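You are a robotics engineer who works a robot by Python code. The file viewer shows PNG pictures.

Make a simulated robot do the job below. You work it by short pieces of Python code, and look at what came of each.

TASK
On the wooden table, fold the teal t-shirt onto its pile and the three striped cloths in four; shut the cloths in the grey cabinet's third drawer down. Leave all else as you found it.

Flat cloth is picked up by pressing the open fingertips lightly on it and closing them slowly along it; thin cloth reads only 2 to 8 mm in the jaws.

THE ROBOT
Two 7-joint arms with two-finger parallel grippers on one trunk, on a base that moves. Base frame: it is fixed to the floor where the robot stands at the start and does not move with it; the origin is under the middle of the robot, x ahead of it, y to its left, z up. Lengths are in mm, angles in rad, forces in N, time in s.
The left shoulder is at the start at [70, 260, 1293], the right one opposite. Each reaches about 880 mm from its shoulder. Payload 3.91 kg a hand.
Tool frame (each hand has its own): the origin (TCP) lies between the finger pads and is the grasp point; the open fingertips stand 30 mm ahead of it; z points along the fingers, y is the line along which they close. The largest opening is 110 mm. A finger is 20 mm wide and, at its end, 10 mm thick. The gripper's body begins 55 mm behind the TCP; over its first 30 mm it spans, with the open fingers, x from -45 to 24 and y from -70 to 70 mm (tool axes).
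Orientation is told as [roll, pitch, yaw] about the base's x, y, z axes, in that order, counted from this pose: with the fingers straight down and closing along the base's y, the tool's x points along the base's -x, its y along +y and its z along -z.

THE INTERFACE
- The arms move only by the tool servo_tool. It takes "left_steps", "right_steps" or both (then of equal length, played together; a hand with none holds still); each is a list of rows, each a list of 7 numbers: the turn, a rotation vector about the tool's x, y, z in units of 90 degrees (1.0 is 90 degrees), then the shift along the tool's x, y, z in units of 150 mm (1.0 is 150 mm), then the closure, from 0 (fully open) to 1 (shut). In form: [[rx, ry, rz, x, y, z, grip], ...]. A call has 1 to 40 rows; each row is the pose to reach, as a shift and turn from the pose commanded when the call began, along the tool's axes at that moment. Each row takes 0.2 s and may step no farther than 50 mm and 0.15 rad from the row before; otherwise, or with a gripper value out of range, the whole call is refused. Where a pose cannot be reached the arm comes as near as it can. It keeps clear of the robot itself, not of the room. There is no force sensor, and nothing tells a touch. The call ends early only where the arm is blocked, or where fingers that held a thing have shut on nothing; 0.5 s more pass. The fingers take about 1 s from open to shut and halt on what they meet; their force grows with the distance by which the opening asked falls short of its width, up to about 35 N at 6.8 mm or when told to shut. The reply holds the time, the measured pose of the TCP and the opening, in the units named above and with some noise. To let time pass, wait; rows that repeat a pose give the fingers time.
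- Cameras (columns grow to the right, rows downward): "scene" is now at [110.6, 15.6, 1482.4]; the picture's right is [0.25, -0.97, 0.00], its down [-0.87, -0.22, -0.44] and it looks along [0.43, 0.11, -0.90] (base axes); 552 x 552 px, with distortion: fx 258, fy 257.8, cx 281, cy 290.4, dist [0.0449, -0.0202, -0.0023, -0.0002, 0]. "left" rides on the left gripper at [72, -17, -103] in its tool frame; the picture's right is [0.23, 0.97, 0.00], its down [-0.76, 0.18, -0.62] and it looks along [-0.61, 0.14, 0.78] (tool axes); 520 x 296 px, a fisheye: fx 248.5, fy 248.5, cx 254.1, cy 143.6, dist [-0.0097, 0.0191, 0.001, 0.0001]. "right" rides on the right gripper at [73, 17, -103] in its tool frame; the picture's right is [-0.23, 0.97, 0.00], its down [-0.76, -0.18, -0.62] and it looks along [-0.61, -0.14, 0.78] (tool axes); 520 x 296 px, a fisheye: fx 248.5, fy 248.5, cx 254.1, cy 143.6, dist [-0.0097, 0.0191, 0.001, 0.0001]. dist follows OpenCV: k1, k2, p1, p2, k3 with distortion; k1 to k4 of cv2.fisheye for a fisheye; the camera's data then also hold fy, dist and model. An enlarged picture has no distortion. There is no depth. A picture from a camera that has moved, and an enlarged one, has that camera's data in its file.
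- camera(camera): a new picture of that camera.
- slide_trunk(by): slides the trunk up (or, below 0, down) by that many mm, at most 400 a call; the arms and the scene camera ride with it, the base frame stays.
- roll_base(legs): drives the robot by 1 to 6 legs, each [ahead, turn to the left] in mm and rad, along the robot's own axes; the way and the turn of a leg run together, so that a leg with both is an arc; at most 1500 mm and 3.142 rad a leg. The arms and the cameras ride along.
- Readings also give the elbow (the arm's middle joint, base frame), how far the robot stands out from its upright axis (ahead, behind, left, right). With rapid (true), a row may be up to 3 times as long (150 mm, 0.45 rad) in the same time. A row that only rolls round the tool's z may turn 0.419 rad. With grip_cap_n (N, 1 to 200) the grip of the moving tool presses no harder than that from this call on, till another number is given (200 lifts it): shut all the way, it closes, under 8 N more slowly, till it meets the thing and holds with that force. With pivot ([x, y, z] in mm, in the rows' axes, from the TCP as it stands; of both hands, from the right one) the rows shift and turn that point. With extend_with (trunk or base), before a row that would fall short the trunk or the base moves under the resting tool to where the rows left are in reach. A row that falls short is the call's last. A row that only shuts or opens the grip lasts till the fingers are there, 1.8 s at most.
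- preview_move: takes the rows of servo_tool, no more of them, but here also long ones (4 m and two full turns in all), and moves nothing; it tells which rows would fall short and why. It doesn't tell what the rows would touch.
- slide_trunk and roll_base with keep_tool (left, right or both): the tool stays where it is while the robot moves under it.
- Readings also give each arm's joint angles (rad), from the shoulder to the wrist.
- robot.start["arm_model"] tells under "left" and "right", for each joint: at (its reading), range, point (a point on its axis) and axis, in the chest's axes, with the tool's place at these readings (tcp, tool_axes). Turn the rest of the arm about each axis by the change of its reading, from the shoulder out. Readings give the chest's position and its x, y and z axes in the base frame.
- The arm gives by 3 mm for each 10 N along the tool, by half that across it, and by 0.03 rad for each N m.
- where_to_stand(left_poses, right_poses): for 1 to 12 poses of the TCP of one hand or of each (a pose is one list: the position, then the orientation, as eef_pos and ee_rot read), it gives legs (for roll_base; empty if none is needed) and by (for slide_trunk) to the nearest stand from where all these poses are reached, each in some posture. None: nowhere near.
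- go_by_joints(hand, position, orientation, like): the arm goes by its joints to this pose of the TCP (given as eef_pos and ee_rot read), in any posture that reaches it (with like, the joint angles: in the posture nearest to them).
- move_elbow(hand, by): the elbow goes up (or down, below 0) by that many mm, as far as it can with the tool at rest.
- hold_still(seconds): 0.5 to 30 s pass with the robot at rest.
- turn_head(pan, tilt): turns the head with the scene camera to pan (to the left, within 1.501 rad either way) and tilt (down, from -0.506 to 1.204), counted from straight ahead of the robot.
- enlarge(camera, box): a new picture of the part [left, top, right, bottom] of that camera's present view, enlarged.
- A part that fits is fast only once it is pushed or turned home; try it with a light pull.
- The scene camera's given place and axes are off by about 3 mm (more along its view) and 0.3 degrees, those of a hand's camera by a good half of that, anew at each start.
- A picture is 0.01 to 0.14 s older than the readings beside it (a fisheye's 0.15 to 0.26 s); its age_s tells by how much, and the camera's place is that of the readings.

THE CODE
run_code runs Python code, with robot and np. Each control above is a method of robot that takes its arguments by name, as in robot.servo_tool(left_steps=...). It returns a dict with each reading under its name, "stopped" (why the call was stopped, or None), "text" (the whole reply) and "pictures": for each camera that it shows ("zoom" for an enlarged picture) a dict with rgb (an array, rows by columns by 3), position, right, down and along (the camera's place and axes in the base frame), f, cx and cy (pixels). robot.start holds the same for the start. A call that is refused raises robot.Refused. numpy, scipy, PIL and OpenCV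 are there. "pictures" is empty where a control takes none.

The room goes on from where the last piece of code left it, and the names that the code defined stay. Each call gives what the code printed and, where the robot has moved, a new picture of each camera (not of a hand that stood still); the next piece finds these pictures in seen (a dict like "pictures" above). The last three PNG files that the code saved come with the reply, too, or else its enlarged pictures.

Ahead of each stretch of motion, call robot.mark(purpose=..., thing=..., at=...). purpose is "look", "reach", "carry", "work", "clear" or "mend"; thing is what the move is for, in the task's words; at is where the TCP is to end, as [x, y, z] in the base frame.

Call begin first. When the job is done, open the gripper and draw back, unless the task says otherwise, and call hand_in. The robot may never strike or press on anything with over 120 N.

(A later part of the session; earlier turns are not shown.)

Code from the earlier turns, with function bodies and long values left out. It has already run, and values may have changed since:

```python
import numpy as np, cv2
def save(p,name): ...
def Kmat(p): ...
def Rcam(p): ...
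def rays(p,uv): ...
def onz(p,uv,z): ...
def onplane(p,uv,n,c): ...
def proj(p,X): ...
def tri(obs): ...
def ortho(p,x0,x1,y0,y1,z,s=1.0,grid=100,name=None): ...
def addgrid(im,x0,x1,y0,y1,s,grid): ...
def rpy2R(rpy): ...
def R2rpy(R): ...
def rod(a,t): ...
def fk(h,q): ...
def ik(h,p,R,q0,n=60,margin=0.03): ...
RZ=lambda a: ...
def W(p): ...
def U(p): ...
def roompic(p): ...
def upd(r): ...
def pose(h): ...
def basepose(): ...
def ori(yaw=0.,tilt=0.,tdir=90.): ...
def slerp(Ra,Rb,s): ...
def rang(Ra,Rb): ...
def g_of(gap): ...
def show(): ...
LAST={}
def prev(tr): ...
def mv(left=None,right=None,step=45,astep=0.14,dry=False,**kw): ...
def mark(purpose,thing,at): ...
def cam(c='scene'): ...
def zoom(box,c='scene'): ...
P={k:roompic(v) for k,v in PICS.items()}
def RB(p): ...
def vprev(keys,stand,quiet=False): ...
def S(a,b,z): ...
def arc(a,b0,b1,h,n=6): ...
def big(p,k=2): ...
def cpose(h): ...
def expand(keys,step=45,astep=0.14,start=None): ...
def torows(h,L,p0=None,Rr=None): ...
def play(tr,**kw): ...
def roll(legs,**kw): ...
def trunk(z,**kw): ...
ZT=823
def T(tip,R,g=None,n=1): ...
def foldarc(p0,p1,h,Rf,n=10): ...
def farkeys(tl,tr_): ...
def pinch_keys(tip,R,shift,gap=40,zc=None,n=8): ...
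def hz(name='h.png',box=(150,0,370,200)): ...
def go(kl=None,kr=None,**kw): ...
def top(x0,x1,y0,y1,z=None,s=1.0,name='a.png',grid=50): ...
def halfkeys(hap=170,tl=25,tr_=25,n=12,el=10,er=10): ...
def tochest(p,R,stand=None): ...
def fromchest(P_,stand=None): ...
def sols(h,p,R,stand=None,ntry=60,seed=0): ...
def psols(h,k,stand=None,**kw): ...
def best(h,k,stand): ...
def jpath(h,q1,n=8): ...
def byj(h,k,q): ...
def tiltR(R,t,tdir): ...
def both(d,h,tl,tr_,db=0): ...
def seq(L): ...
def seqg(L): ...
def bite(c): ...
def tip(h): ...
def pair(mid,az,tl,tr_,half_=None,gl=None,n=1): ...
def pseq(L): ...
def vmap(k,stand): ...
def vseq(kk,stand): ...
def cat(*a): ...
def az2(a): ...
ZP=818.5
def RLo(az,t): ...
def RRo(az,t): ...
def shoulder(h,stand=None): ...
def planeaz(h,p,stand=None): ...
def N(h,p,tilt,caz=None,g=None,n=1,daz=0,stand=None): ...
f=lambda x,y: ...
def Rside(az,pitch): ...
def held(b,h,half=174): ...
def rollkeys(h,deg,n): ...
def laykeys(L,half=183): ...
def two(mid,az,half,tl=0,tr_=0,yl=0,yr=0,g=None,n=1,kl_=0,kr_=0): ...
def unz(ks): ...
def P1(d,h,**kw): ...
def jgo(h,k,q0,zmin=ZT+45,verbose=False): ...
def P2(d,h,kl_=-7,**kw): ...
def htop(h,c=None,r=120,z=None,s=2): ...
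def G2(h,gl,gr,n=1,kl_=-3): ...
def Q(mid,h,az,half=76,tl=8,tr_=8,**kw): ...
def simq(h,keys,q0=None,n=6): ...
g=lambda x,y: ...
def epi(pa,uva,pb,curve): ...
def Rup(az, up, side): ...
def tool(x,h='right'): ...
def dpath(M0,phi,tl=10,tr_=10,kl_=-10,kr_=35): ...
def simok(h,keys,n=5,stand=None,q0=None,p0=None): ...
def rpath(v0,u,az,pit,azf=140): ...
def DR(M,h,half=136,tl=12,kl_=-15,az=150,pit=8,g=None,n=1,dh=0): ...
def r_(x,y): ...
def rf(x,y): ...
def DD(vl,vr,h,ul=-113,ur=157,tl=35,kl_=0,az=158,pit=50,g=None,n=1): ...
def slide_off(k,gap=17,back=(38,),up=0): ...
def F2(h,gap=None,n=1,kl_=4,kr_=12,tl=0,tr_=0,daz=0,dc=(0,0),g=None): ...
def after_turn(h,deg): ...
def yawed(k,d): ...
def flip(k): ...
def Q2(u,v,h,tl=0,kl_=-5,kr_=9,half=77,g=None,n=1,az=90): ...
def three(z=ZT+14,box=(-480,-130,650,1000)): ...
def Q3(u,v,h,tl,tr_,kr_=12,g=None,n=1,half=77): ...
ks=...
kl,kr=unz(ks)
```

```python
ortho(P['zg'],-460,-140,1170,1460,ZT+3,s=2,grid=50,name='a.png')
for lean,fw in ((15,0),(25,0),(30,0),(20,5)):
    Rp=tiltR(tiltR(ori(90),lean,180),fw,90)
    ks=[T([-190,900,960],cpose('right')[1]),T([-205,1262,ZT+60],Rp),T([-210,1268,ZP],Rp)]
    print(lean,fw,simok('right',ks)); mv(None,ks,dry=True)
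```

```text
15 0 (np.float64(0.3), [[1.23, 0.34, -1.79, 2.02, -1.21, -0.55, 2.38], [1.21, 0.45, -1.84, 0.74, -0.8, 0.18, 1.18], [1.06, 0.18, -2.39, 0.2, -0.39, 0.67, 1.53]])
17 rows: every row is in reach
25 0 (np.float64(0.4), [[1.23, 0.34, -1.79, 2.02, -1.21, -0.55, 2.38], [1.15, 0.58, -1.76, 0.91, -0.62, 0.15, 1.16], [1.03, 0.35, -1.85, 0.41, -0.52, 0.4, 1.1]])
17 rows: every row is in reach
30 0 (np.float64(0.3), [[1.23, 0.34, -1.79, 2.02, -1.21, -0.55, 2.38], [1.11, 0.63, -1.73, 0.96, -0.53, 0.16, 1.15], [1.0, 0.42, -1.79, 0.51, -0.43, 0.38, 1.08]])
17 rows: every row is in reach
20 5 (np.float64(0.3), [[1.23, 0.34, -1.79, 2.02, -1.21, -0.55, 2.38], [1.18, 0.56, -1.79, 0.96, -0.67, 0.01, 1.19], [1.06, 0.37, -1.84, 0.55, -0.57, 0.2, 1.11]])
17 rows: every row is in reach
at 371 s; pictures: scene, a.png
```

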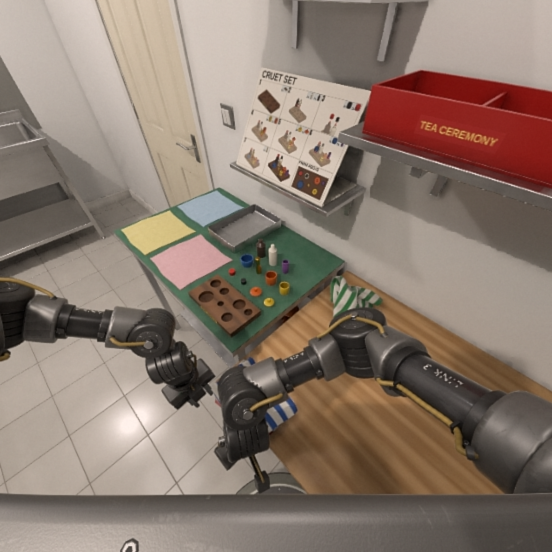

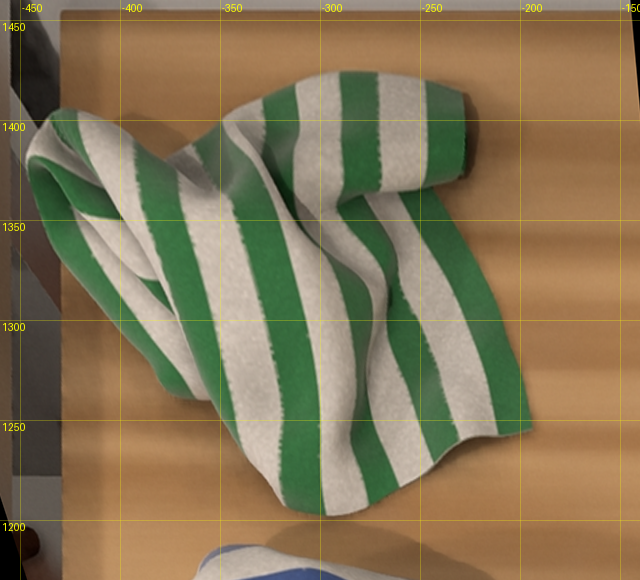

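```python
Rp=tiltR(tiltR(ori(101),18,191),2,101)
ks=[T([-200,880,945],slerp(cpose('right')[1],Rp,0.3),g_of(40)),T([-203,1180,ZT+85],Rp,g_of(48)),T([-206,1260,ZT+45],Rp,g_of(48))]
mark('reach','green striped cloth',ks[-1][0]); go(None,ks); show()
save(htop('right',c=[-220,1265],r=90,z=ZT+2,s=3),'a.png'); print(tip('right'))
```

```text
["right joints allow a turn about the tool's z of: [6.283, -4.538]"]
t=374.5 base [  35.   568.3 1417.8] hd 135.0
 left [-379.   681.1  919.1] z-axis [0.08, 0.07, -0.99] close [0.0, 1.0, 0.07] gap 32.5 elbow [-548.1  509.  1290. ] q [1.21, 0.61, -2.0, 1.94, -0.95, -0.45, 0.42]
 right [-195.5 1260.1  897.5] z-axis [-0.31, -0.03, -0.95] close [0.19, -0.98, -0.04] gap 48.3 elbow [  38. 1130. 1277.] q [1.19, 0.45, -1.91, 0.74, -0.69, 0.26, 1.02]
[-206. 1260.  868.]
at 374 s; pictures: scene, right, a.png
```

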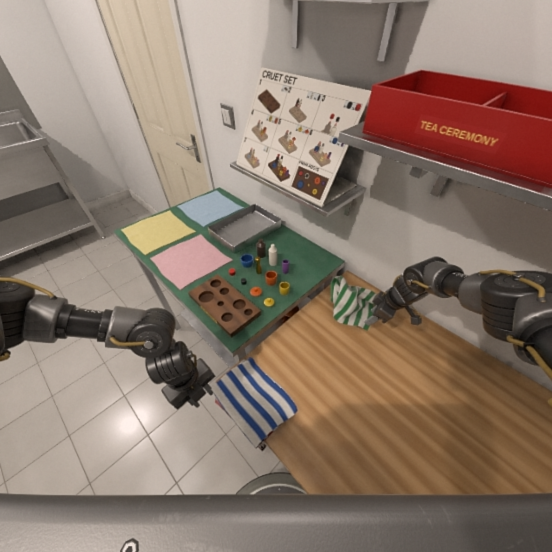

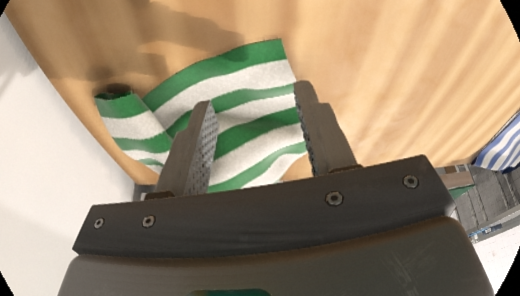

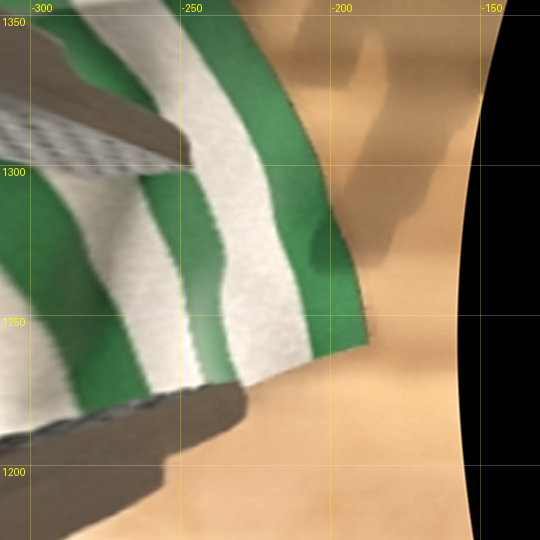

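```python
Rp=tiltR(tiltR(ori(103),18,193),1,103)
ks=pinch_keys([-212,1263],Rp,[0,0],gap=48,zc=820,n=8)
mark('reach','green striped cloth',ks[-1][0]); go(None,ks+[T([-210,1261,ZT+25],Rp,1.0,2)]); show()
save(zoom([170,0,350,180],'right')['rgb'],'z.png')
```

```text
["right joints allow a turn about the tool's z of: [2.269, -4.538]"]
t=383.9 base [  34.4  569.2 1418. ] hd 135.0
 left [-379.3  681.5  919. ] z-axis [0.08, 0.07, -0.99] close [0.0, 1.0, 0.07] gap 32.5 elbow [-548.1  509.  1290. ] q [1.21, 0.61, -2.0, 1.94, -0.95, -0.45, 0.42]
 right [-200.3 1262.6  876.8] z-axis [-0.31, -0.05, -0.95] close [0.23, -0.97, -0.02] gap 2.4 elbow [  10.9 1110.7 1263. ] q [1.18, 0.35, -2.12, 0.56, -0.55, 0.46, 1.11]
at 384 s; pictures: scene, right, z.png
```

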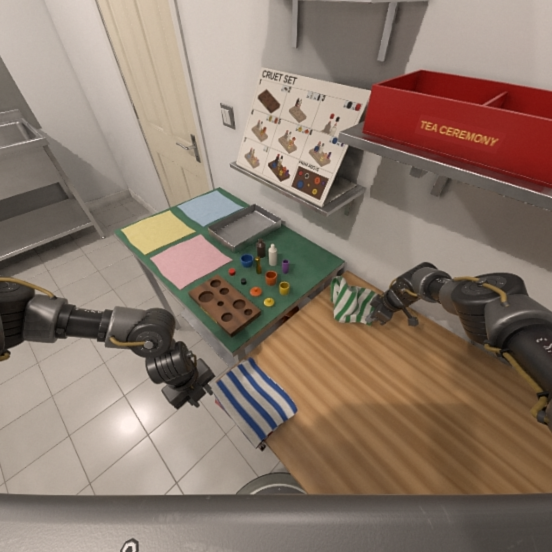

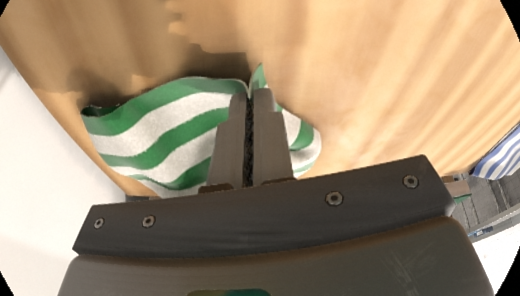

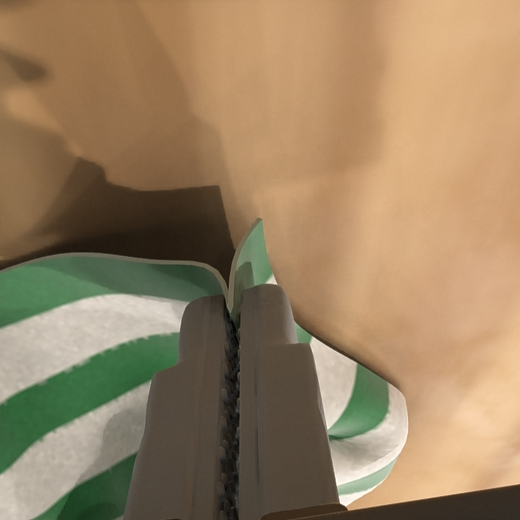

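```python
Rh=lambda yaw,fw,lean: tiltR(tiltR(ori(yaw),lean,yaw+90),fw,yaw)
ks=[T([-215,1215,930],Rh(108,5,16)),T([-245,1090,1080],Rh(125,12,12)),T([-275,1000,1180],Rh(139,20,12))]
simq('right',ks); mv(None,ks,dry=True)
```

```text
[1.39, 0.55, -2.05, 1.2, -0.69, 0.08, 1.18] 0.0 0.0 elbow [  59.4 1158.3 1342.5]
   [1.7, 0.52, -1.99, 1.81, -0.96, -0.15, 1.41] 0.0 0.0 elbow [  41.5 1159.  1449. ]
   [1.88, 0.39, -1.89, 2.06, -1.06, -0.18, 1.54] 0.0 0.0 elbow [   7.1 1130.6 1520.4]
12 rows: every row is in reach
at 384 s; pictures: scene
```

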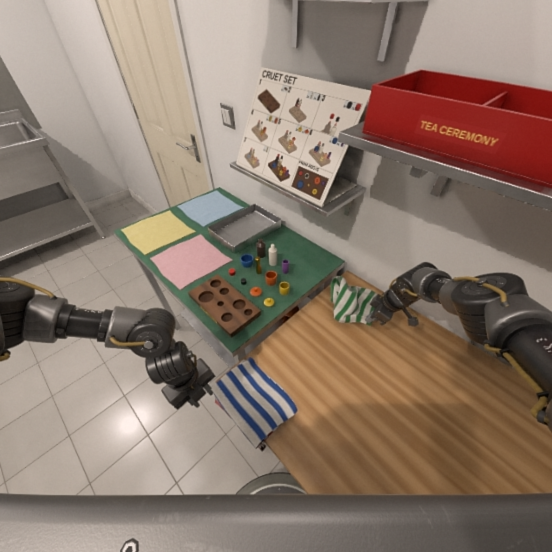

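```python
mark('carry','green striped cloth',[390,1200,880])
c,hd=basepose(); roll([[0,float(np.radians(86)-hd)]]); show(); print(tip('right'))
ks=[T([300,1150,1000],Rh(72,8,14)),T([190,1090,1150],Rh(85,14,12)),T([135,1075,1225],Rh(90,20,12))]
simq('right',ks); mv(None,ks,dry=True)
```

```text
t=386.7 base [  33.4  568.9 1418. ] hd 86.2
 left [-154.1  954.6  918.7] z-axis [0.11, -0.02, -0.99] close [0.75, 0.65, 0.07] gap 32.5 elbow [-394.1  968.3 1290. ] q [1.21, 0.61, -2.0, 1.94, -0.95, -0.45, 0.42]
 right [ 401.2 1202.3  876.8] z-axis [-0.24, 0.2, -0.95] close [-0.59, -0.81, -0.02] gap 2.4 elbow [ 425.9  943.8 1262. ] q [1.17, 0.35, -2.12, 0.56, -0.55, 0.46, 1.11]
[ 394.1 1208.2  848.3]
   [1.54, 0.57, -2.04, 1.53, -0.81, -0.05, 1.19] 0.0 0.0 elbow [ 500.8  941.3 1393.9]
   [1.83, 0.46, -1.92, 1.98, -1.05, -0.11, 1.5] 0.0 0.0 elbow [ 461.1  954.6 1498.6]
   [1.98, 0.35, -1.83, 2.08, -1.11, -0.09, 1.63] 0.0 0.0 elbow [ 422.3  953.  1554.8]
13 rows: every row is in reach
at 387 s; pictures: scene, right, left
```

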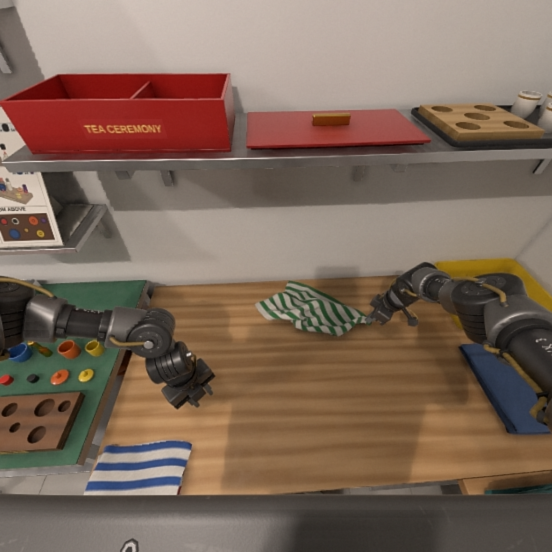

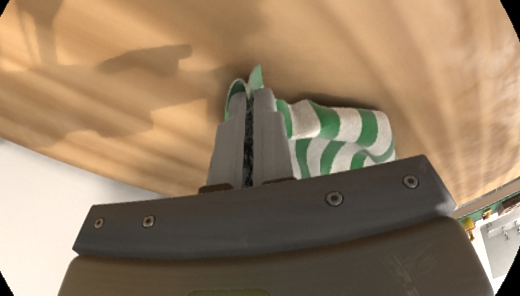

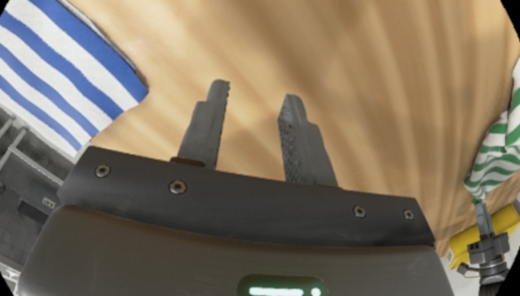

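```python
kr=[T([305,1155,1010],Rh(72,8,14)),T([200,1095,1170],Rh(85,14,12)),T([140,1075,1270],Rh(90,20,12))]
Rg=Rside(20,16); Rl_=cpose('left')[1]
kl=[T([-135,975,925],slerp(Rl_,Rg,0.33),g_of(40)),T([-105,995,970],slerp(Rl_,Rg,0.67),g_of(45)),T([-60,1015,1010],Rg,g_of(45))]
simq('left',kl); simq('right',kr)
mark('carry','green striped cloth',kr[-1][0]); go(kl,kr); show()
zl=zoom([140,0,370,230],'left'); zh=zoom([230,230,370,370]); save(np.hstack([zh['rgb'],cv2.resize(zl['rgb'][::-1,::-1],(552,552))]),'z.png')
```

```text
[1.12, 0.87, -1.85, 1.92, -0.63, -0.14, 0.38] 0.0 0.0 elbow [-474.5  910.3 1294.3]
   [0.94, 0.99, -1.72, 1.9, -0.27, 0.09, 0.55] 0.0 0.0 elbow [-508.3  860.2 1276.2]
   [0.68, 0.95, -1.6, 1.91, 0.15, 0.14, 0.78] 0.0 0.0 elbow [-501.   827.4 1226.8]
   [1.56, 0.58, -2.04, 1.53, -0.82, -0.03, 1.18] 0.0 0.0 elbow [ 502.5  940.7 1400.8]
   [1.87, 0.48, -1.91, 1.98, -1.06, -0.06, 1.48] 0.0 0.0 elbow [ 469.4  946.8 1511.9]
   [2.06, 0.38, -1.79, 2.07, -1.13, 0.03, 1.63] 0.0 0.0 elbow [ 429.3  936.4 1584.4]
["left joints allow a turn about the tool's z of: [3.84, -2.269]", "right joints allow a turn about the tool's z of: [1.396, -4.712]"]
t=391.1 base [  34.5  569.  1418.2] hd 86.2
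 left [ -86.9 1004.2 1018.2] z-axis [0.9, 0.33, -0.28] close [-0.34, 0.94, 0.0] gap 45.5 elbow [-500.6  826.8 1228. ] q [0.68, 0.96, -1.6, 1.91, 0.16, 0.13, 0.77]
 right [ 147.5 1064.3 1297.4] z-axis [-0.2, 0.34, -0.92] close [-0.0, -0.94, -0.34] gap 2.4 elbow [ 431.4  940.7 1575. ] q [2.03, 0.38, -1.74, 2.07, -1.18, 0.02, 1.63]
at 391 s; pictures: scene, right, left, z.png
```

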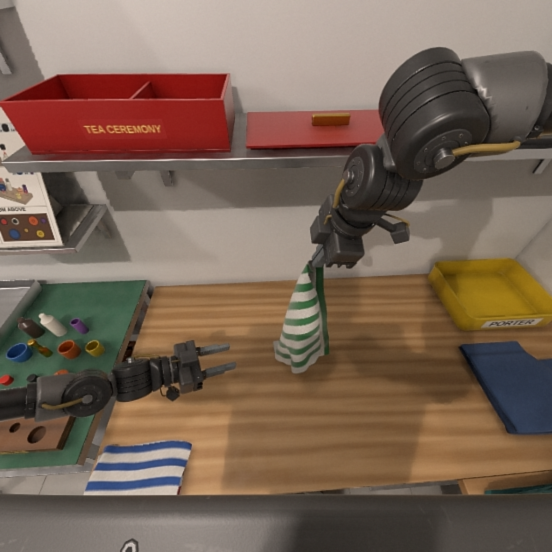

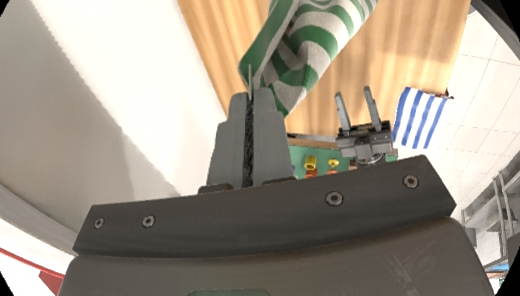

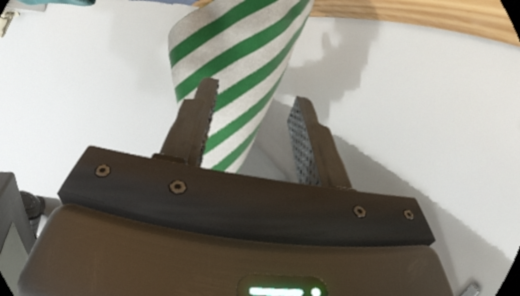

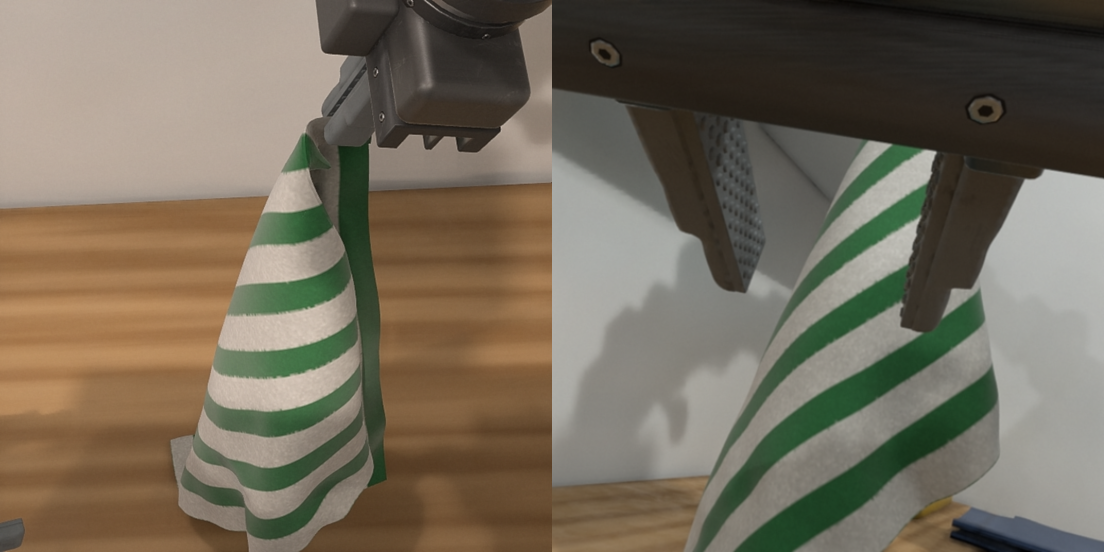

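```python
zl=zoom([150,0,290,140],'left'); zh=zoom([260,300,350,390]); zr=zoom([230,0,390,160],'right')
save(np.hstack([zh['rgb'],cv2.resize(zl['rgb'][::-1,::-1],(552,552)),cv2.resize(zr['rgb'],(552,552))]),'z.png')
```

```text
at 396 s; pictures: z.png
```

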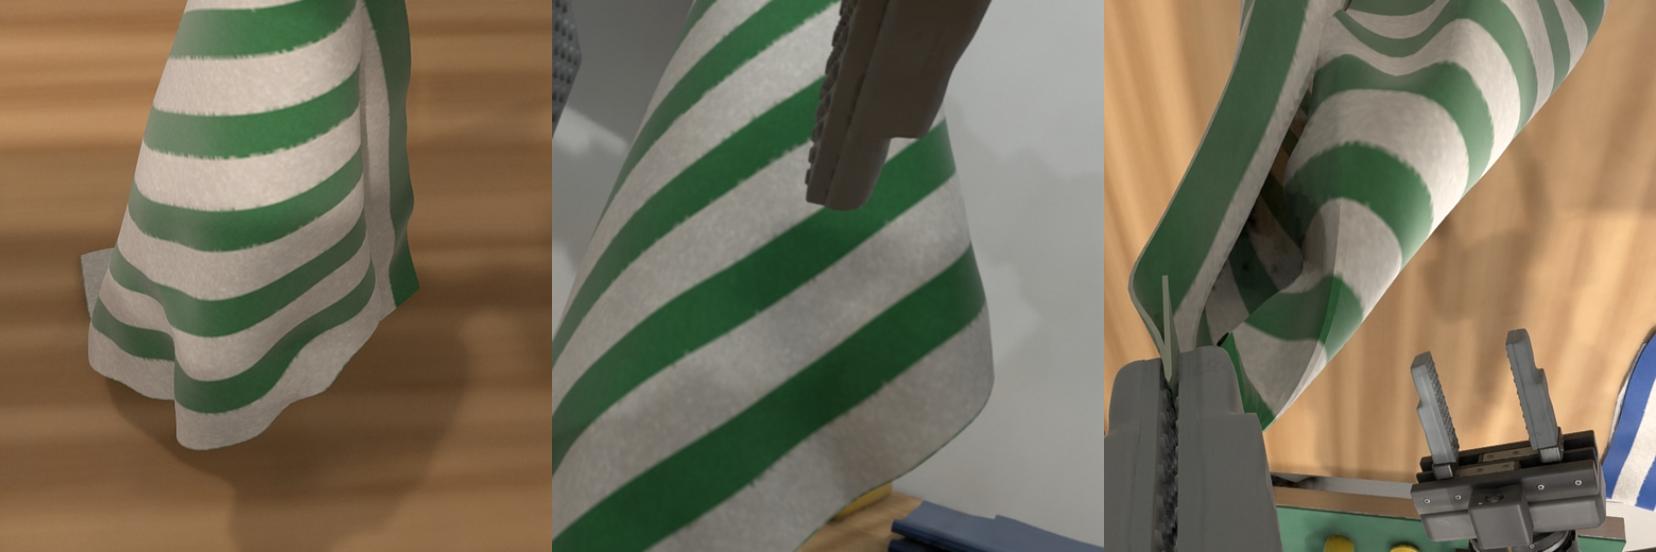

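```python
Rk=lambda yaw: tiltR(tiltR(ori(yaw),12,180),20,90)
kr=[T([140,1075,1320],Rk(135)),T([140,1075,1345],Rk(200)),T([140,1075,1350],Rk(262))]
simq('right',kr)
mark('work','green striped cloth',kr[-1][0]); go(None,kr); show()
zl=zoom([140,0,370,230],'left'); zh=zoom([230,230,370,370]); save(np.hstack([zh['rgb'],cv2.resize(zl['rgb'][::-1,::-1],(552,552))]),'z.png')
```

```text
[2.15, 0.38, -1.74, 2.03, -1.17, 0.15, 0.83] 0.2 0.001 elbow [ 430.7  920.1 1612.6]
   [2.24, 0.37, -1.79, 2.0, -1.12, 0.22, -0.31] 0.2 0.001 elbow [ 427.5  903.1 1638.3]
   [2.3, 0.36, -1.86, 2.0, -1.05, 0.25, -1.38] 0.2 0.001 elbow [ 423.6  892.6 1653.3]
["right joints allow a turn about the tool's z of: [4.363, -1.571]"]
t=400.8 base [  34.3  568.8 1418.5] hd 86.2
 left [ -87.1 1004.  1018.2] z-axis [0.9, 0.33, -0.28] close [-0.34, 0.94, 0.0] gap 45.5 elbow [-500.6  826.8 1228. ] q [0.68, 0.96, -1.6, 1.91, 0.16, 0.13, 0.77]
 right [ 147.4 1064.7 1377.8] z-axis [-0.21, 0.34, -0.92] close [0.13, 0.94, 0.32] gap 2.4 elbow [ 426.1  891.8 1653. ] q [2.3, 0.37, -1.85, 2.01, -1.05, 0.25, -1.38]
at 401 s; pictures: scene, right, z.png
```

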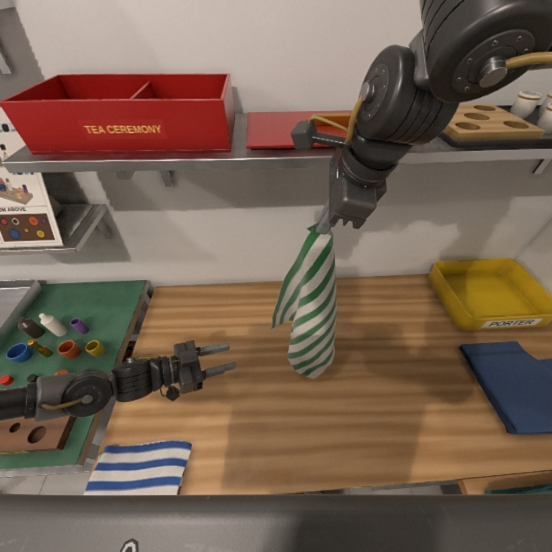

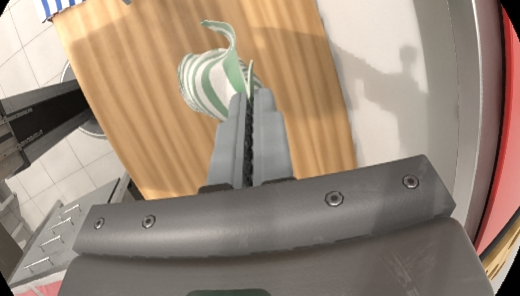

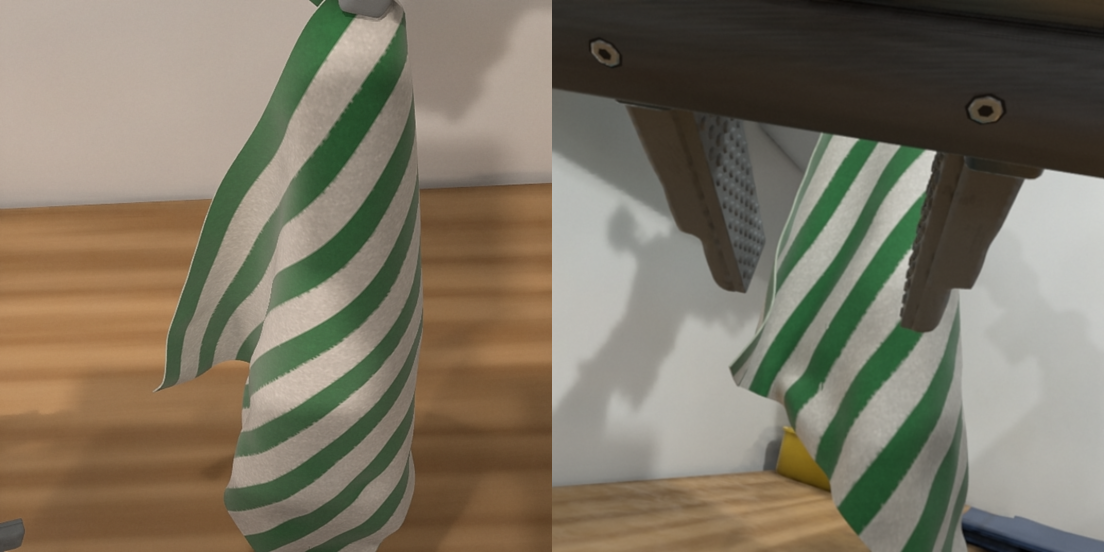

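```python
zl=zoom([255,40,325,110],'left'); zh=zoom([258,295,308,345])
save(np.hstack([zh['rgb'],cv2.resize(zl['rgb'][::-1,::-1],(552,552))]),'z.png')
```

```text
at 405 s; pictures: z.png
```

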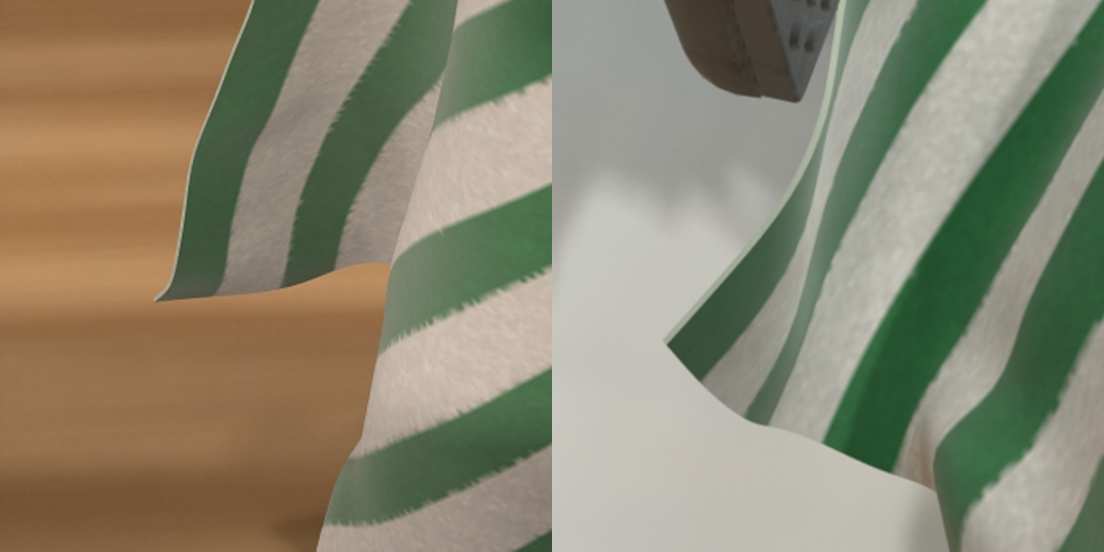

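```python
for nm,a,b in (('c',(664,342),(154,300)),('s1',(701,383),(220,296)),('s2',(746,419),(282,288)),('s3',(768,426),(334,270))):
    x=tri([(zl,rf(*a)),(zh,b)]); print(nm,x,tool(x[0],'left'))
cur=[rf(664,342),rf(740,255),rf(790,190),rf(818,135),rf(832,60)]
for uv in [(173,280),(182,220),(192,155)]: print('long edge',epi(zh,uv,zl,cur)[0])
```

```text
c (array([  46.4, 1134.6,  980.6]), [3.4, 3.4]) [-11.2  76.8 144. ]
s1 (array([  64.4, 1138.2,  975.7]), [3.3, 3.3]) [-11.5  74.1 162.8]
s2 (array([  82.3, 1140.9,  972. ]), [4.5, 4.5]) [-12.9  70.4 180.8]
s3 (array([  97.2, 1146.1,  971.4]), [4.7, 4.7]) [-16.8  70.2 196.1]
long edge (array([  49.6, 1115.5, 1022.3]), [0.0, 0.0])
long edge (array([  54.7, 1123.6, 1032. ]), [3.5, 3.5])
long edge (array([  61.4, 1134.4, 1037. ]), [9.3, 9.3])
at 405 s; pictures: none, as the robot has not moved
```

```python
Rg=Rside(13,14)
kl=[T([-25,1095,1002],slerp(cpose('left')[1],Rg,0.7),g_of(42)),T([12,1122,998],Rg,g_of(40))]
mark('reach','green striped cloth',kl[-1][0]); go(kl,None); show()
zl=zoom([185,20,335,170],'left'); zh=zoom([245,290,315,360]); save(np.hstack([zh['rgb'],cv2.resize(zl['rgb'][::-1,::-1],(552,552))]),'z.png')
```

```text
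["left joints allow a turn about the tool's z of: [4.363, -2.967]"]
t=407.0 base [  34.4  568.7 1418.5] hd 86.2
 left [ -16.4 1114.6 1005.6] z-axis [0.94, 0.22, -0.24] close [-0.23, 0.97, 0.0] gap 39.5 elbow [-409.3  905.  1204. ] q [0.83, 0.65, -1.54, 1.46, -0.02, 0.38, 0.87]
 right [ 147.5 1064.5 1377.6] z-axis [-0.21, 0.34, -0.92] close [0.14, 0.94, 0.32] gap 2.4 elbow [ 426.1  891.8 1653. ] q [2.29, 0.37, -1.85, 2.01, -1.05, 0.25, -1.38]
at 407 s; pictures: scene, left, z.png
```

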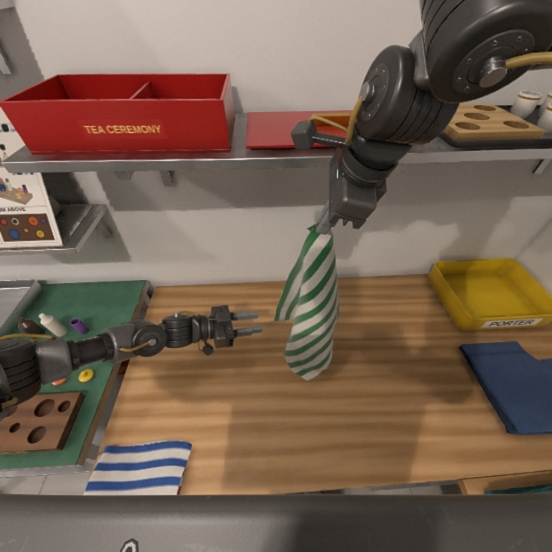

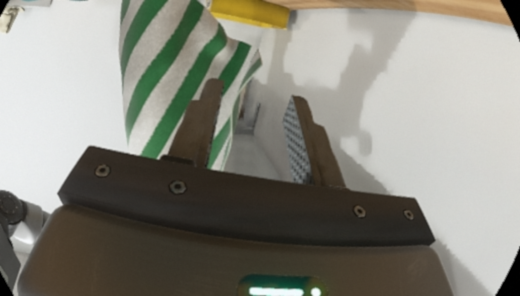

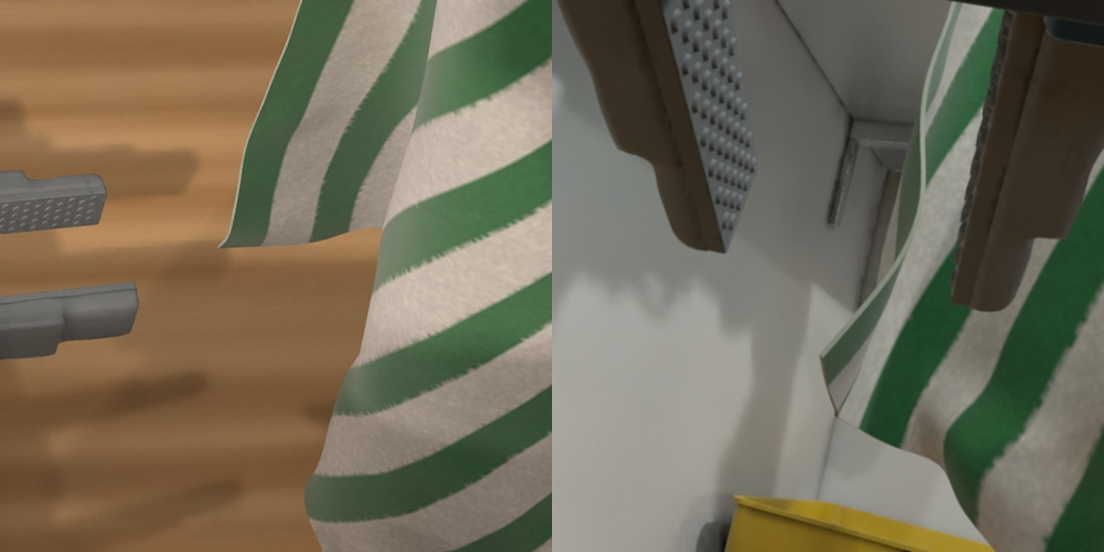

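```python
x=tri([(zl,rf(820,357)),(zh,(218,246))]); print(x,tool(x[0],'left'))
x=tri([(zl,rf(835,415)),(zh,(312,241))]); print(x,tool(x[0],'left'))
zl=zoom([185,20,335,170],'left'); zh=zoom([245,290,315,360]); save(np.hstack([zh['rgb'],cv2.resize(zl['rgb'][::-1,::-1],(552,552))]),'z.png')
```

```text
(array([  48.6, 1137.4,  980. ]), [4.3, 4.3]) [ 8.5  7.2 42.6]
(array([  85. , 1143.2,  970.6]), [4.6, 4.6]) [ 8.7  4.5 80.6]
at 408 s; pictures: z.png
```

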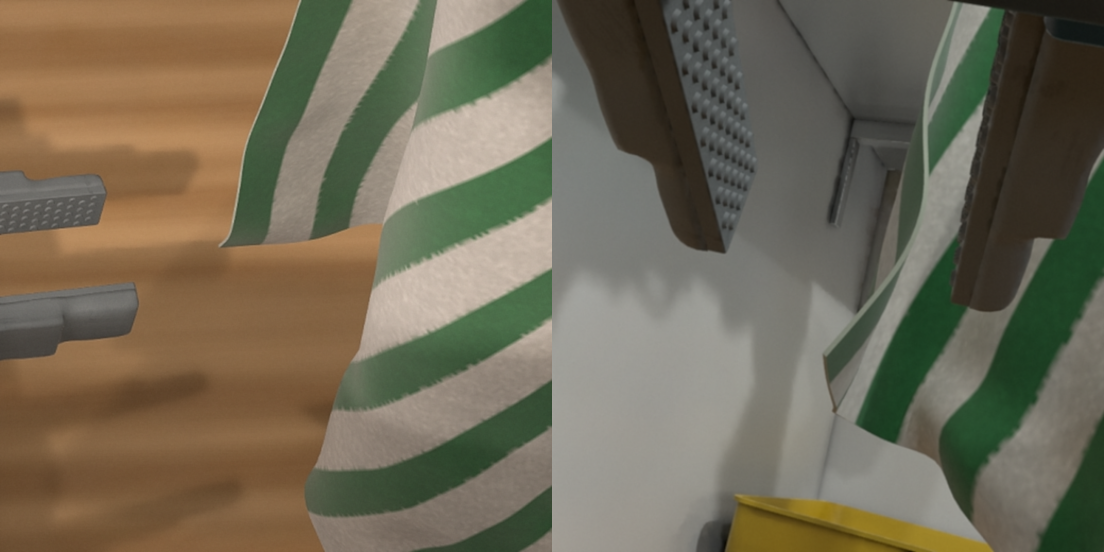

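```python
pc,Rc=cpose('left'); tg=pc+Rc@np.array([-4,1,67])
mark('reach','green striped cloth',tg)
go([(pc+Rc@np.array([-3,1,38]),Rc,g_of(38),1),(tg,Rc,g_of(36),2),(tg,Rc,1.0,5),(tg,Rc,1.0,1)],None); show()
zl=zoom([185,20,335,170],'left'); zh=zoom([245,290,315,360]); save(np.hstack([zh['rgb'],cv2.resize(zl['rgb'][::-1,::-1],(552,552))]),'z.png')
print(tip('left'),np.linalg.norm(tip('left')-tip('right')))
```

```text
["left joints allow a turn about the tool's z of: [4.363, -3.142]"]
t=410.8 base [  34.4  568.9 1418.3] hd 86.2
 left [  47.  1130.8  992.8] z-axis [0.95, 0.22, -0.24] close [-0.23, 0.97, 0.0] gap 1.8 elbow [-352.   927.6 1189. ] q [0.85, 0.49, -1.56, 1.32, -0.0, 0.35, 0.89]
 right [ 147.4 1064.7 1377.5] z-axis [-0.21, 0.34, -0.92] close [0.14, 0.94, 0.31] gap 2.4 elbow [ 426.1  891.8 1652. ] q [2.29, 0.37, -1.85, 2.01, -1.05, 0.25, -1.38]
[  76.1 1137.8  985.7] 375.19138250410464
at 411 s; pictures: scene, left, z.png
```

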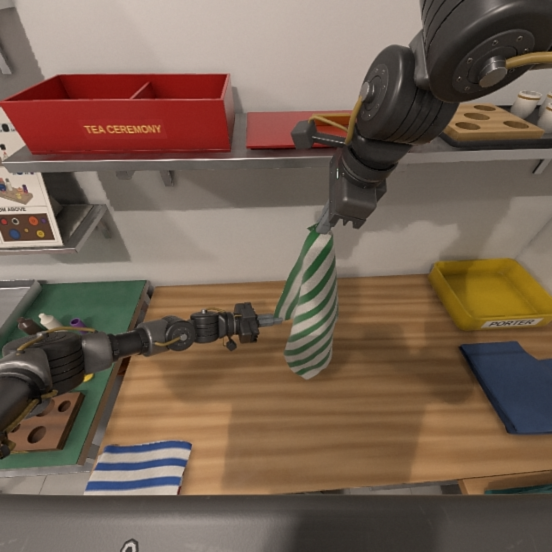

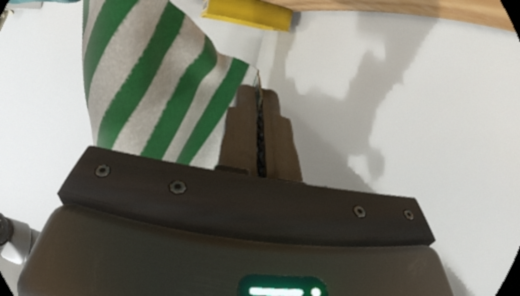

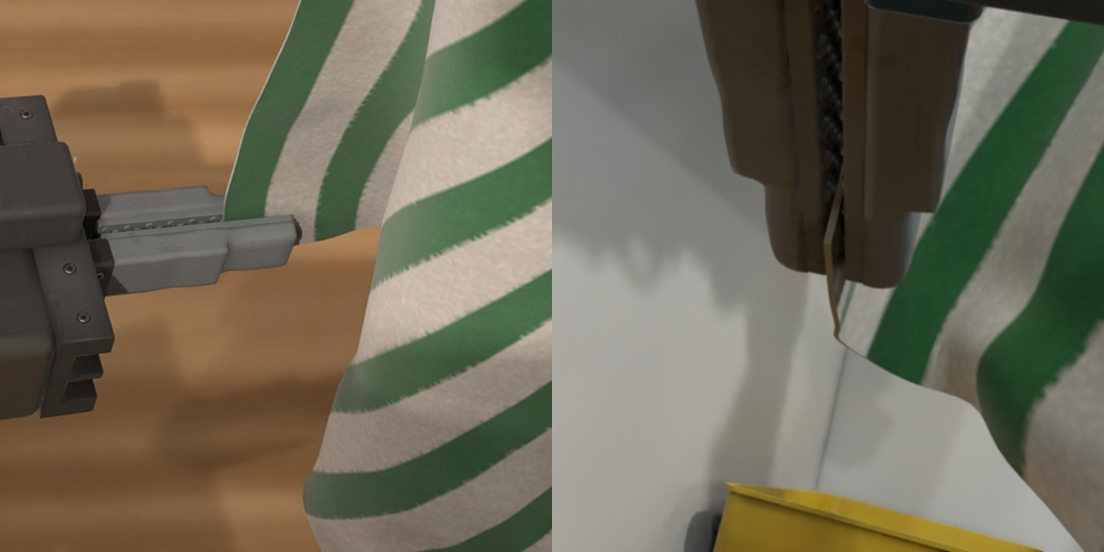

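```python
def DG(v,h,ul=-126,ur=246,tl=12,tr_=12,kl_=-12,kr_=10,yr=180,g=None,n=1,vr=None):
    return (T([ul,v,ZT+h],tiltR(tiltR(ori(270),kl_,180),tl,90),g,n),T([ur,v if vr is None else vr,ZT+h],tiltR(tiltR(ori(yr),kr_,180),tr_,90),g,n))
pl,Rl_=cpose('left'); pr,Rr_=cpose('right')
a=DG(1135,338,tl=15,tr_=15,yr=200)
m1=(T([5,1135,1020],slerp(Rl_,a[0][1],0.25)),T([175,1080,1300],slerp(Rr_,a[1][1],0.3)))
m2=(T([-75,1130,1090],slerp(Rl_,a[0][1],0.62)),T([220,1100,1220],slerp(Rr_,a[1][1],0.7)))
rest=[DG(1122,305,yr=195),DG(1080,272,yr=190),DG(935,140,tl=0,tr_=0),DG(1010,108,tl=-8,tr_=0),DG(1085,11,tl=-22,tr_=0,kl_=0,kr_=0)]
kl,kr=unz([m1,m2,a]+rest); simq('left',kl); simq('right',kr); mv(kl,kr,dry=True)
```

```text
[1.06, 0.68, -1.63, 1.61, -0.24, 0.11, 0.92] 0.0 0.0 elbow [-417.4  940.6 1262.8]
   [1.42, 0.79, -1.7, 1.88, -0.71, -0.1, 1.11] 0.0 0.0 elbow [-449.   955.1 1370.7]
   [1.75, 0.66, -1.76, 1.94, -1.18, -0.1, 1.32] 0.0 0.0 elbow [-406.6  982.8 1468.9]
   [1.69, 0.65, -1.78, 1.93, -1.16, -0.11, 1.31] 0.0 0.0 elbow [-405.5  985.8 1449.6]
   [1.62, 0.68, -1.81, 2.08, -1.13, -0.24, 1.39] 0.1 0.0 elbow [-413.3  982.7 1428.2]
   [1.3, 0.66, -1.93, 2.19, -1.02, -0.46, 1.45] 0.0 0.0 elbow [-410.7  970.6 1324.6]
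   [1.3, 0.59, -1.91, 1.76, -0.98, -0.1, 1.19] 0.0 0.0 elbow [-386.8  982.8 1320.9]
   [1.15, -0.02, -2.3, 0.49, -1.12, 0.63, 0.73] 0.1 0.0 elbow [-168.6  990.  1246.1]
   [2.2, 0.43, -1.9, 2.05, -1.06, 0.16, -1.11] 0.1 0.0 elbow [ 449.2  905.8 1620.1]
   [2.03, 0.51, -1.98, 2.0, -1.03, 0.04, -0.84] 0.0 0.0 elbow [ 478.9  923.9 1560.7]
   [1.89, 0.53, -2.01, 1.83, -0.98, 0.01, -0.71] 0.0 0.0 elbow [ 485.9  938.  1512.8]
   [1.83, 0.52, -2.02, 1.82, -0.97, 0.0, -0.63] 0.0 0.0 elbow [ 485.1  944.  1492. ]
   [1.77, 0.56, -2.03, 1.96, -0.95, -0.13, -0.47] 0.1 0.0 elbow [ 498.6  940.1 1470.4]
   [1.47, 0.58, -2.14, 2.11, -0.88, -0.34, -0.25] 0.0 0.0 elbow [ 504.5  936.5 1367.5]
   [1.43, 0.51, -2.12, 1.78, -0.82, -0.17, -0.43] 0.0 0.0 elbow [ 481.5  948.  1353.9]
   [1.27, 0.21, -2.2, 1.17, -0.83, -0.03, -0.58] 0.0 0.0 elbow [ 374.8  970.5 1289.6]
24 rows: every row is in reach
at 411 s; pictures: scene
```

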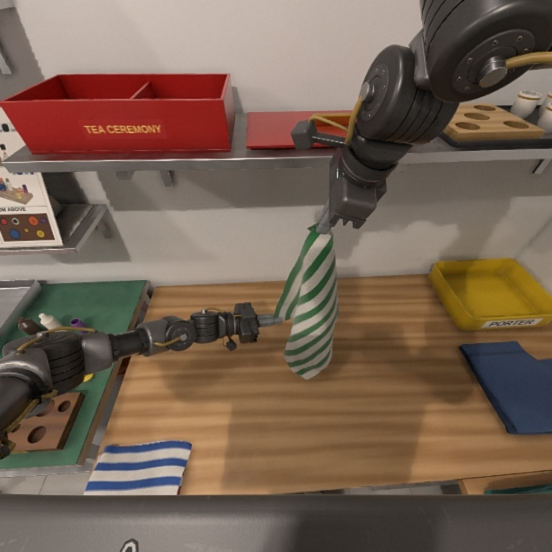

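```python
a=DG(1095,385,tl=15,tr_=18,yr=215)
m1=(T([15,1130,1050],slerp(Rl_,a[0][1],0.25)),T([170,1078,1330],slerp(Rr_,a[1][1],0.3)))
m2=(T([-70,1112,1150],slerp(Rl_,a[0][1],0.65)),T([215,1085,1270],slerp(Rr_,a[1][1],0.7)))
kl,kr=unz([m1,m2,a]); mark('work','green striped cloth',a[0][0]); go(kl,kr,step=35); show()
zh=zoom([170,230,400,460]); save(zh['rgb'],'z.png')
```

```text
off left [ 2.5 -0.6 -0.1] 0.006
off right [ 2.  -1.  -0.5] 0.007
["left joints allow a turn about the tool's z of: [4.538, -1.396]", "right joints allow a turn about the tool's z of: [3.84, -2.269]"]
t=414.1 base [  34.4  568.9 1418.2] hd 86.2
 left [-129.7 1086.8 1236.2] z-axis [0.2, 0.25, -0.95] close [0.0, 0.97, 0.26] gap 1.8 elbow [-412.   970.7 1509. ] q [1.88, 0.67, -1.75, 2.12, -1.24, -0.04, 1.5]
 right [ 253.2 1084.8 1235.6] z-axis [-0.17, 0.31, -0.93] close [0.8, 0.59, 0.05] gap 2.4 elbow [ 505.2  911.3 1549. ] q [2.02, 0.59, -2.0, 2.06, -1.02, -0.03, -0.83]
at 414 s; pictures: scene, right, left, z.png
```

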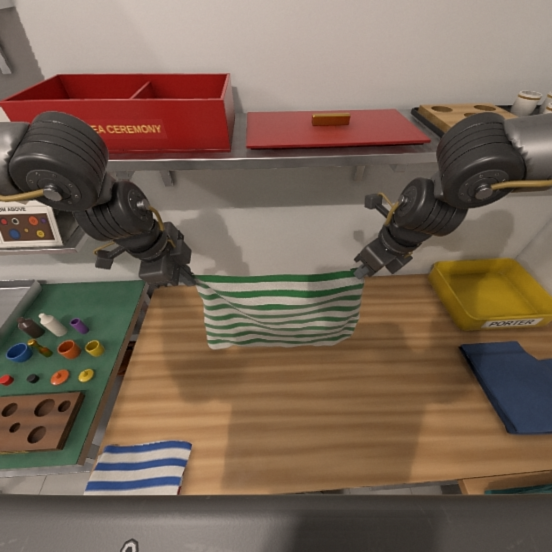

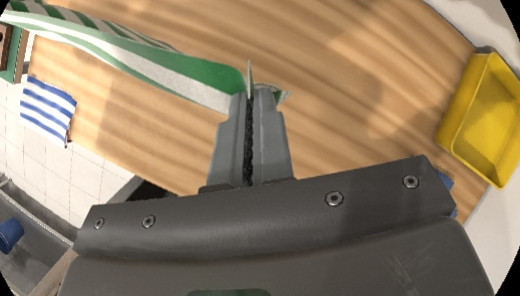

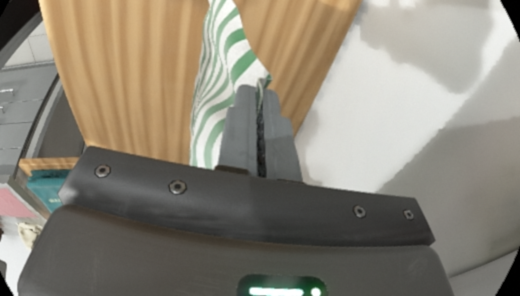

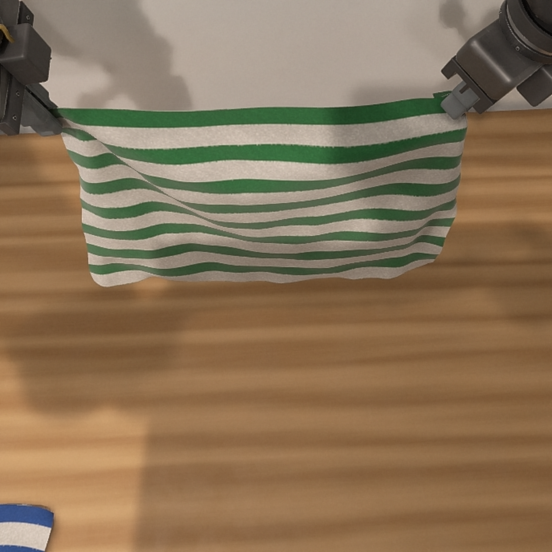

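```python
ks=[DG(1140,315,yr=200,tl=14,tr_=15),DG(1142,286,yr=195),DG(1085,258,yr=190),DG(945,138,tl=2,tr_=2)]
kl,kr=unz(ks); mark('work','green striped cloth',kl[-1][0]); go(kl,kr,step=28); show()
top(-220,340,860,1240,s=1.5);
```

```text
["left joints allow a turn about the tool's z of: [4.363, -1.571]", "right joints allow a turn about the tool's z of: [3.316, -2.793]"]
t=418.7 base [  34.3  568.8 1417.6] hd 86.2
 left [-131.8  944.   991. ] z-axis [0.21, 0.04, -0.98] close [-0.0, 1.0, 0.04] gap 1.8 elbow [-408.5  973.1 1329. ] q [1.32, 0.66, -1.96, 2.18, -0.98, -0.49, 1.44]
 right [252.9 943.4 990. ] z-axis [-0.17, 0.03, -0.98] close [0.99, 0.01, -0.17] gap 2.4 elbow [ 506.6  934.5 1364. ] q [1.46, 0.59, -2.13, 2.1, -0.87, -0.37, -0.28]
at 419 s; pictures: scene, right, left, a.png
```

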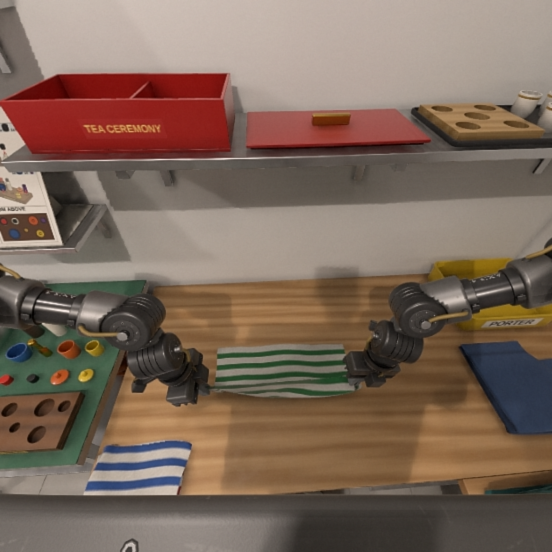

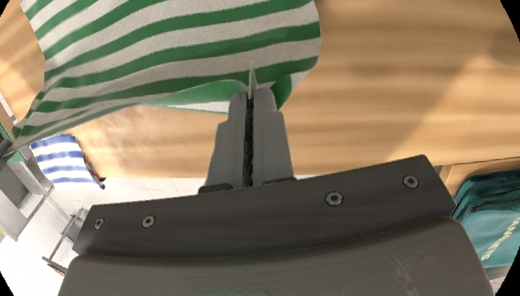

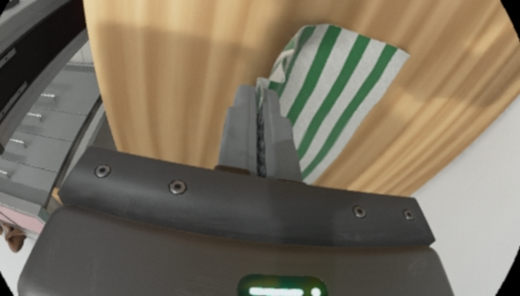

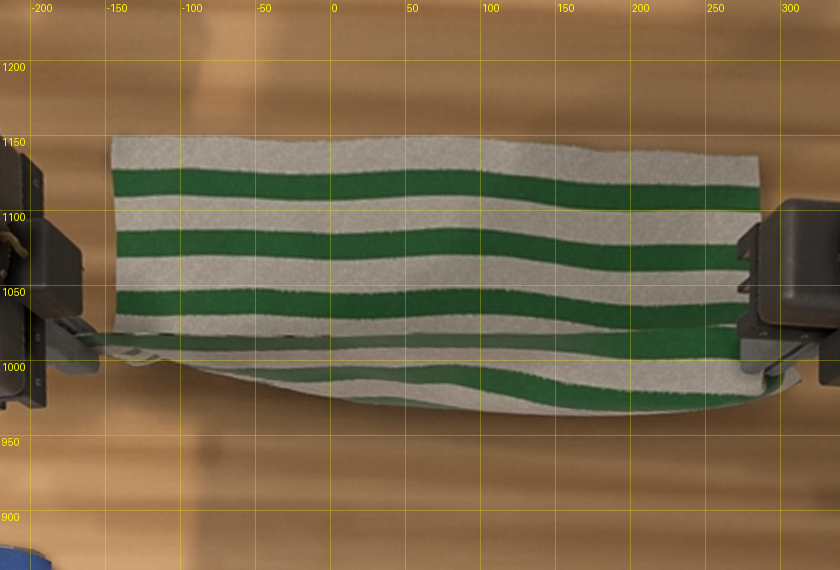

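```python
ks=[DG(1012,122,tl=-3,tr_=0,kl_=-10,vr=1009),DG(1075,70,ul=-128,ur=247,tl=-9,tr_=0,kl_=-7,kr_=6,vr=1070),DG(1112,24,ul=-129,ur=247,tl=-12,tr_=0,kl_=-5,kr_=3,vr=1106)]
kl,kr=unz(ks); simq('left',kl+[DG(1150,20,tl=-5,kl_=-5)[0]]); mark('work','green striped cloth',kl[-1][0]); go(kl,kr,step=25); show()
top(-220,340,900,1240,s=1.5); hz('h.png',(160,0,360,200))
```

```text
[1.35, 0.59, -1.94, 1.86, -0.99, -0.21, 1.27] 0.0 0.0 elbow [-386.1  987.1 1334.9]
   [1.3, 0.41, -1.98, 1.37, -0.99, 0.06, 1.04] 0.0 0.0 elbow [-324.5 1004.8 1310.9]
   [1.23, 0.22, -2.08, 0.9, -0.98, 0.28, 0.86] 0.0 0.0 elbow [-253.7 1007.1 1278.1]
   [1.23, 0.2, -2.08, 0.85, -0.91, 0.22, 0.84] 0.1 0.0 elbow [-247.1 1007.1 1276.8]
["left joints allow a turn about the tool's z of: [4.189, -2.618]", "right joints allow a turn about the tool's z of: [6.283, -2.618]"]
t=421.5 base [  33.8  568.2 1418.1] hd 86.2
 left [-132.3 1117.7  877.1] z-axis [0.09, -0.2, -0.98] close [-0.0, 0.98, -0.2] gap 1.8 elbow [-256.4 1007.1 1278. ] q [1.23, 0.23, -2.06, 0.92, -0.99, 0.26, 0.86]
 right [ 249.2 1104.7  877.1] z-axis [-0.05, -0.0, -1.0] close [1.0, 0.0, -0.05] gap 2.4 elbow [ 382.1  970.5 1296. ] q [1.29, 0.23, -2.17, 1.13, -0.81, 0.04, -0.65]
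at 421 s; pictures: scene, right, left, a.png, h.png
```

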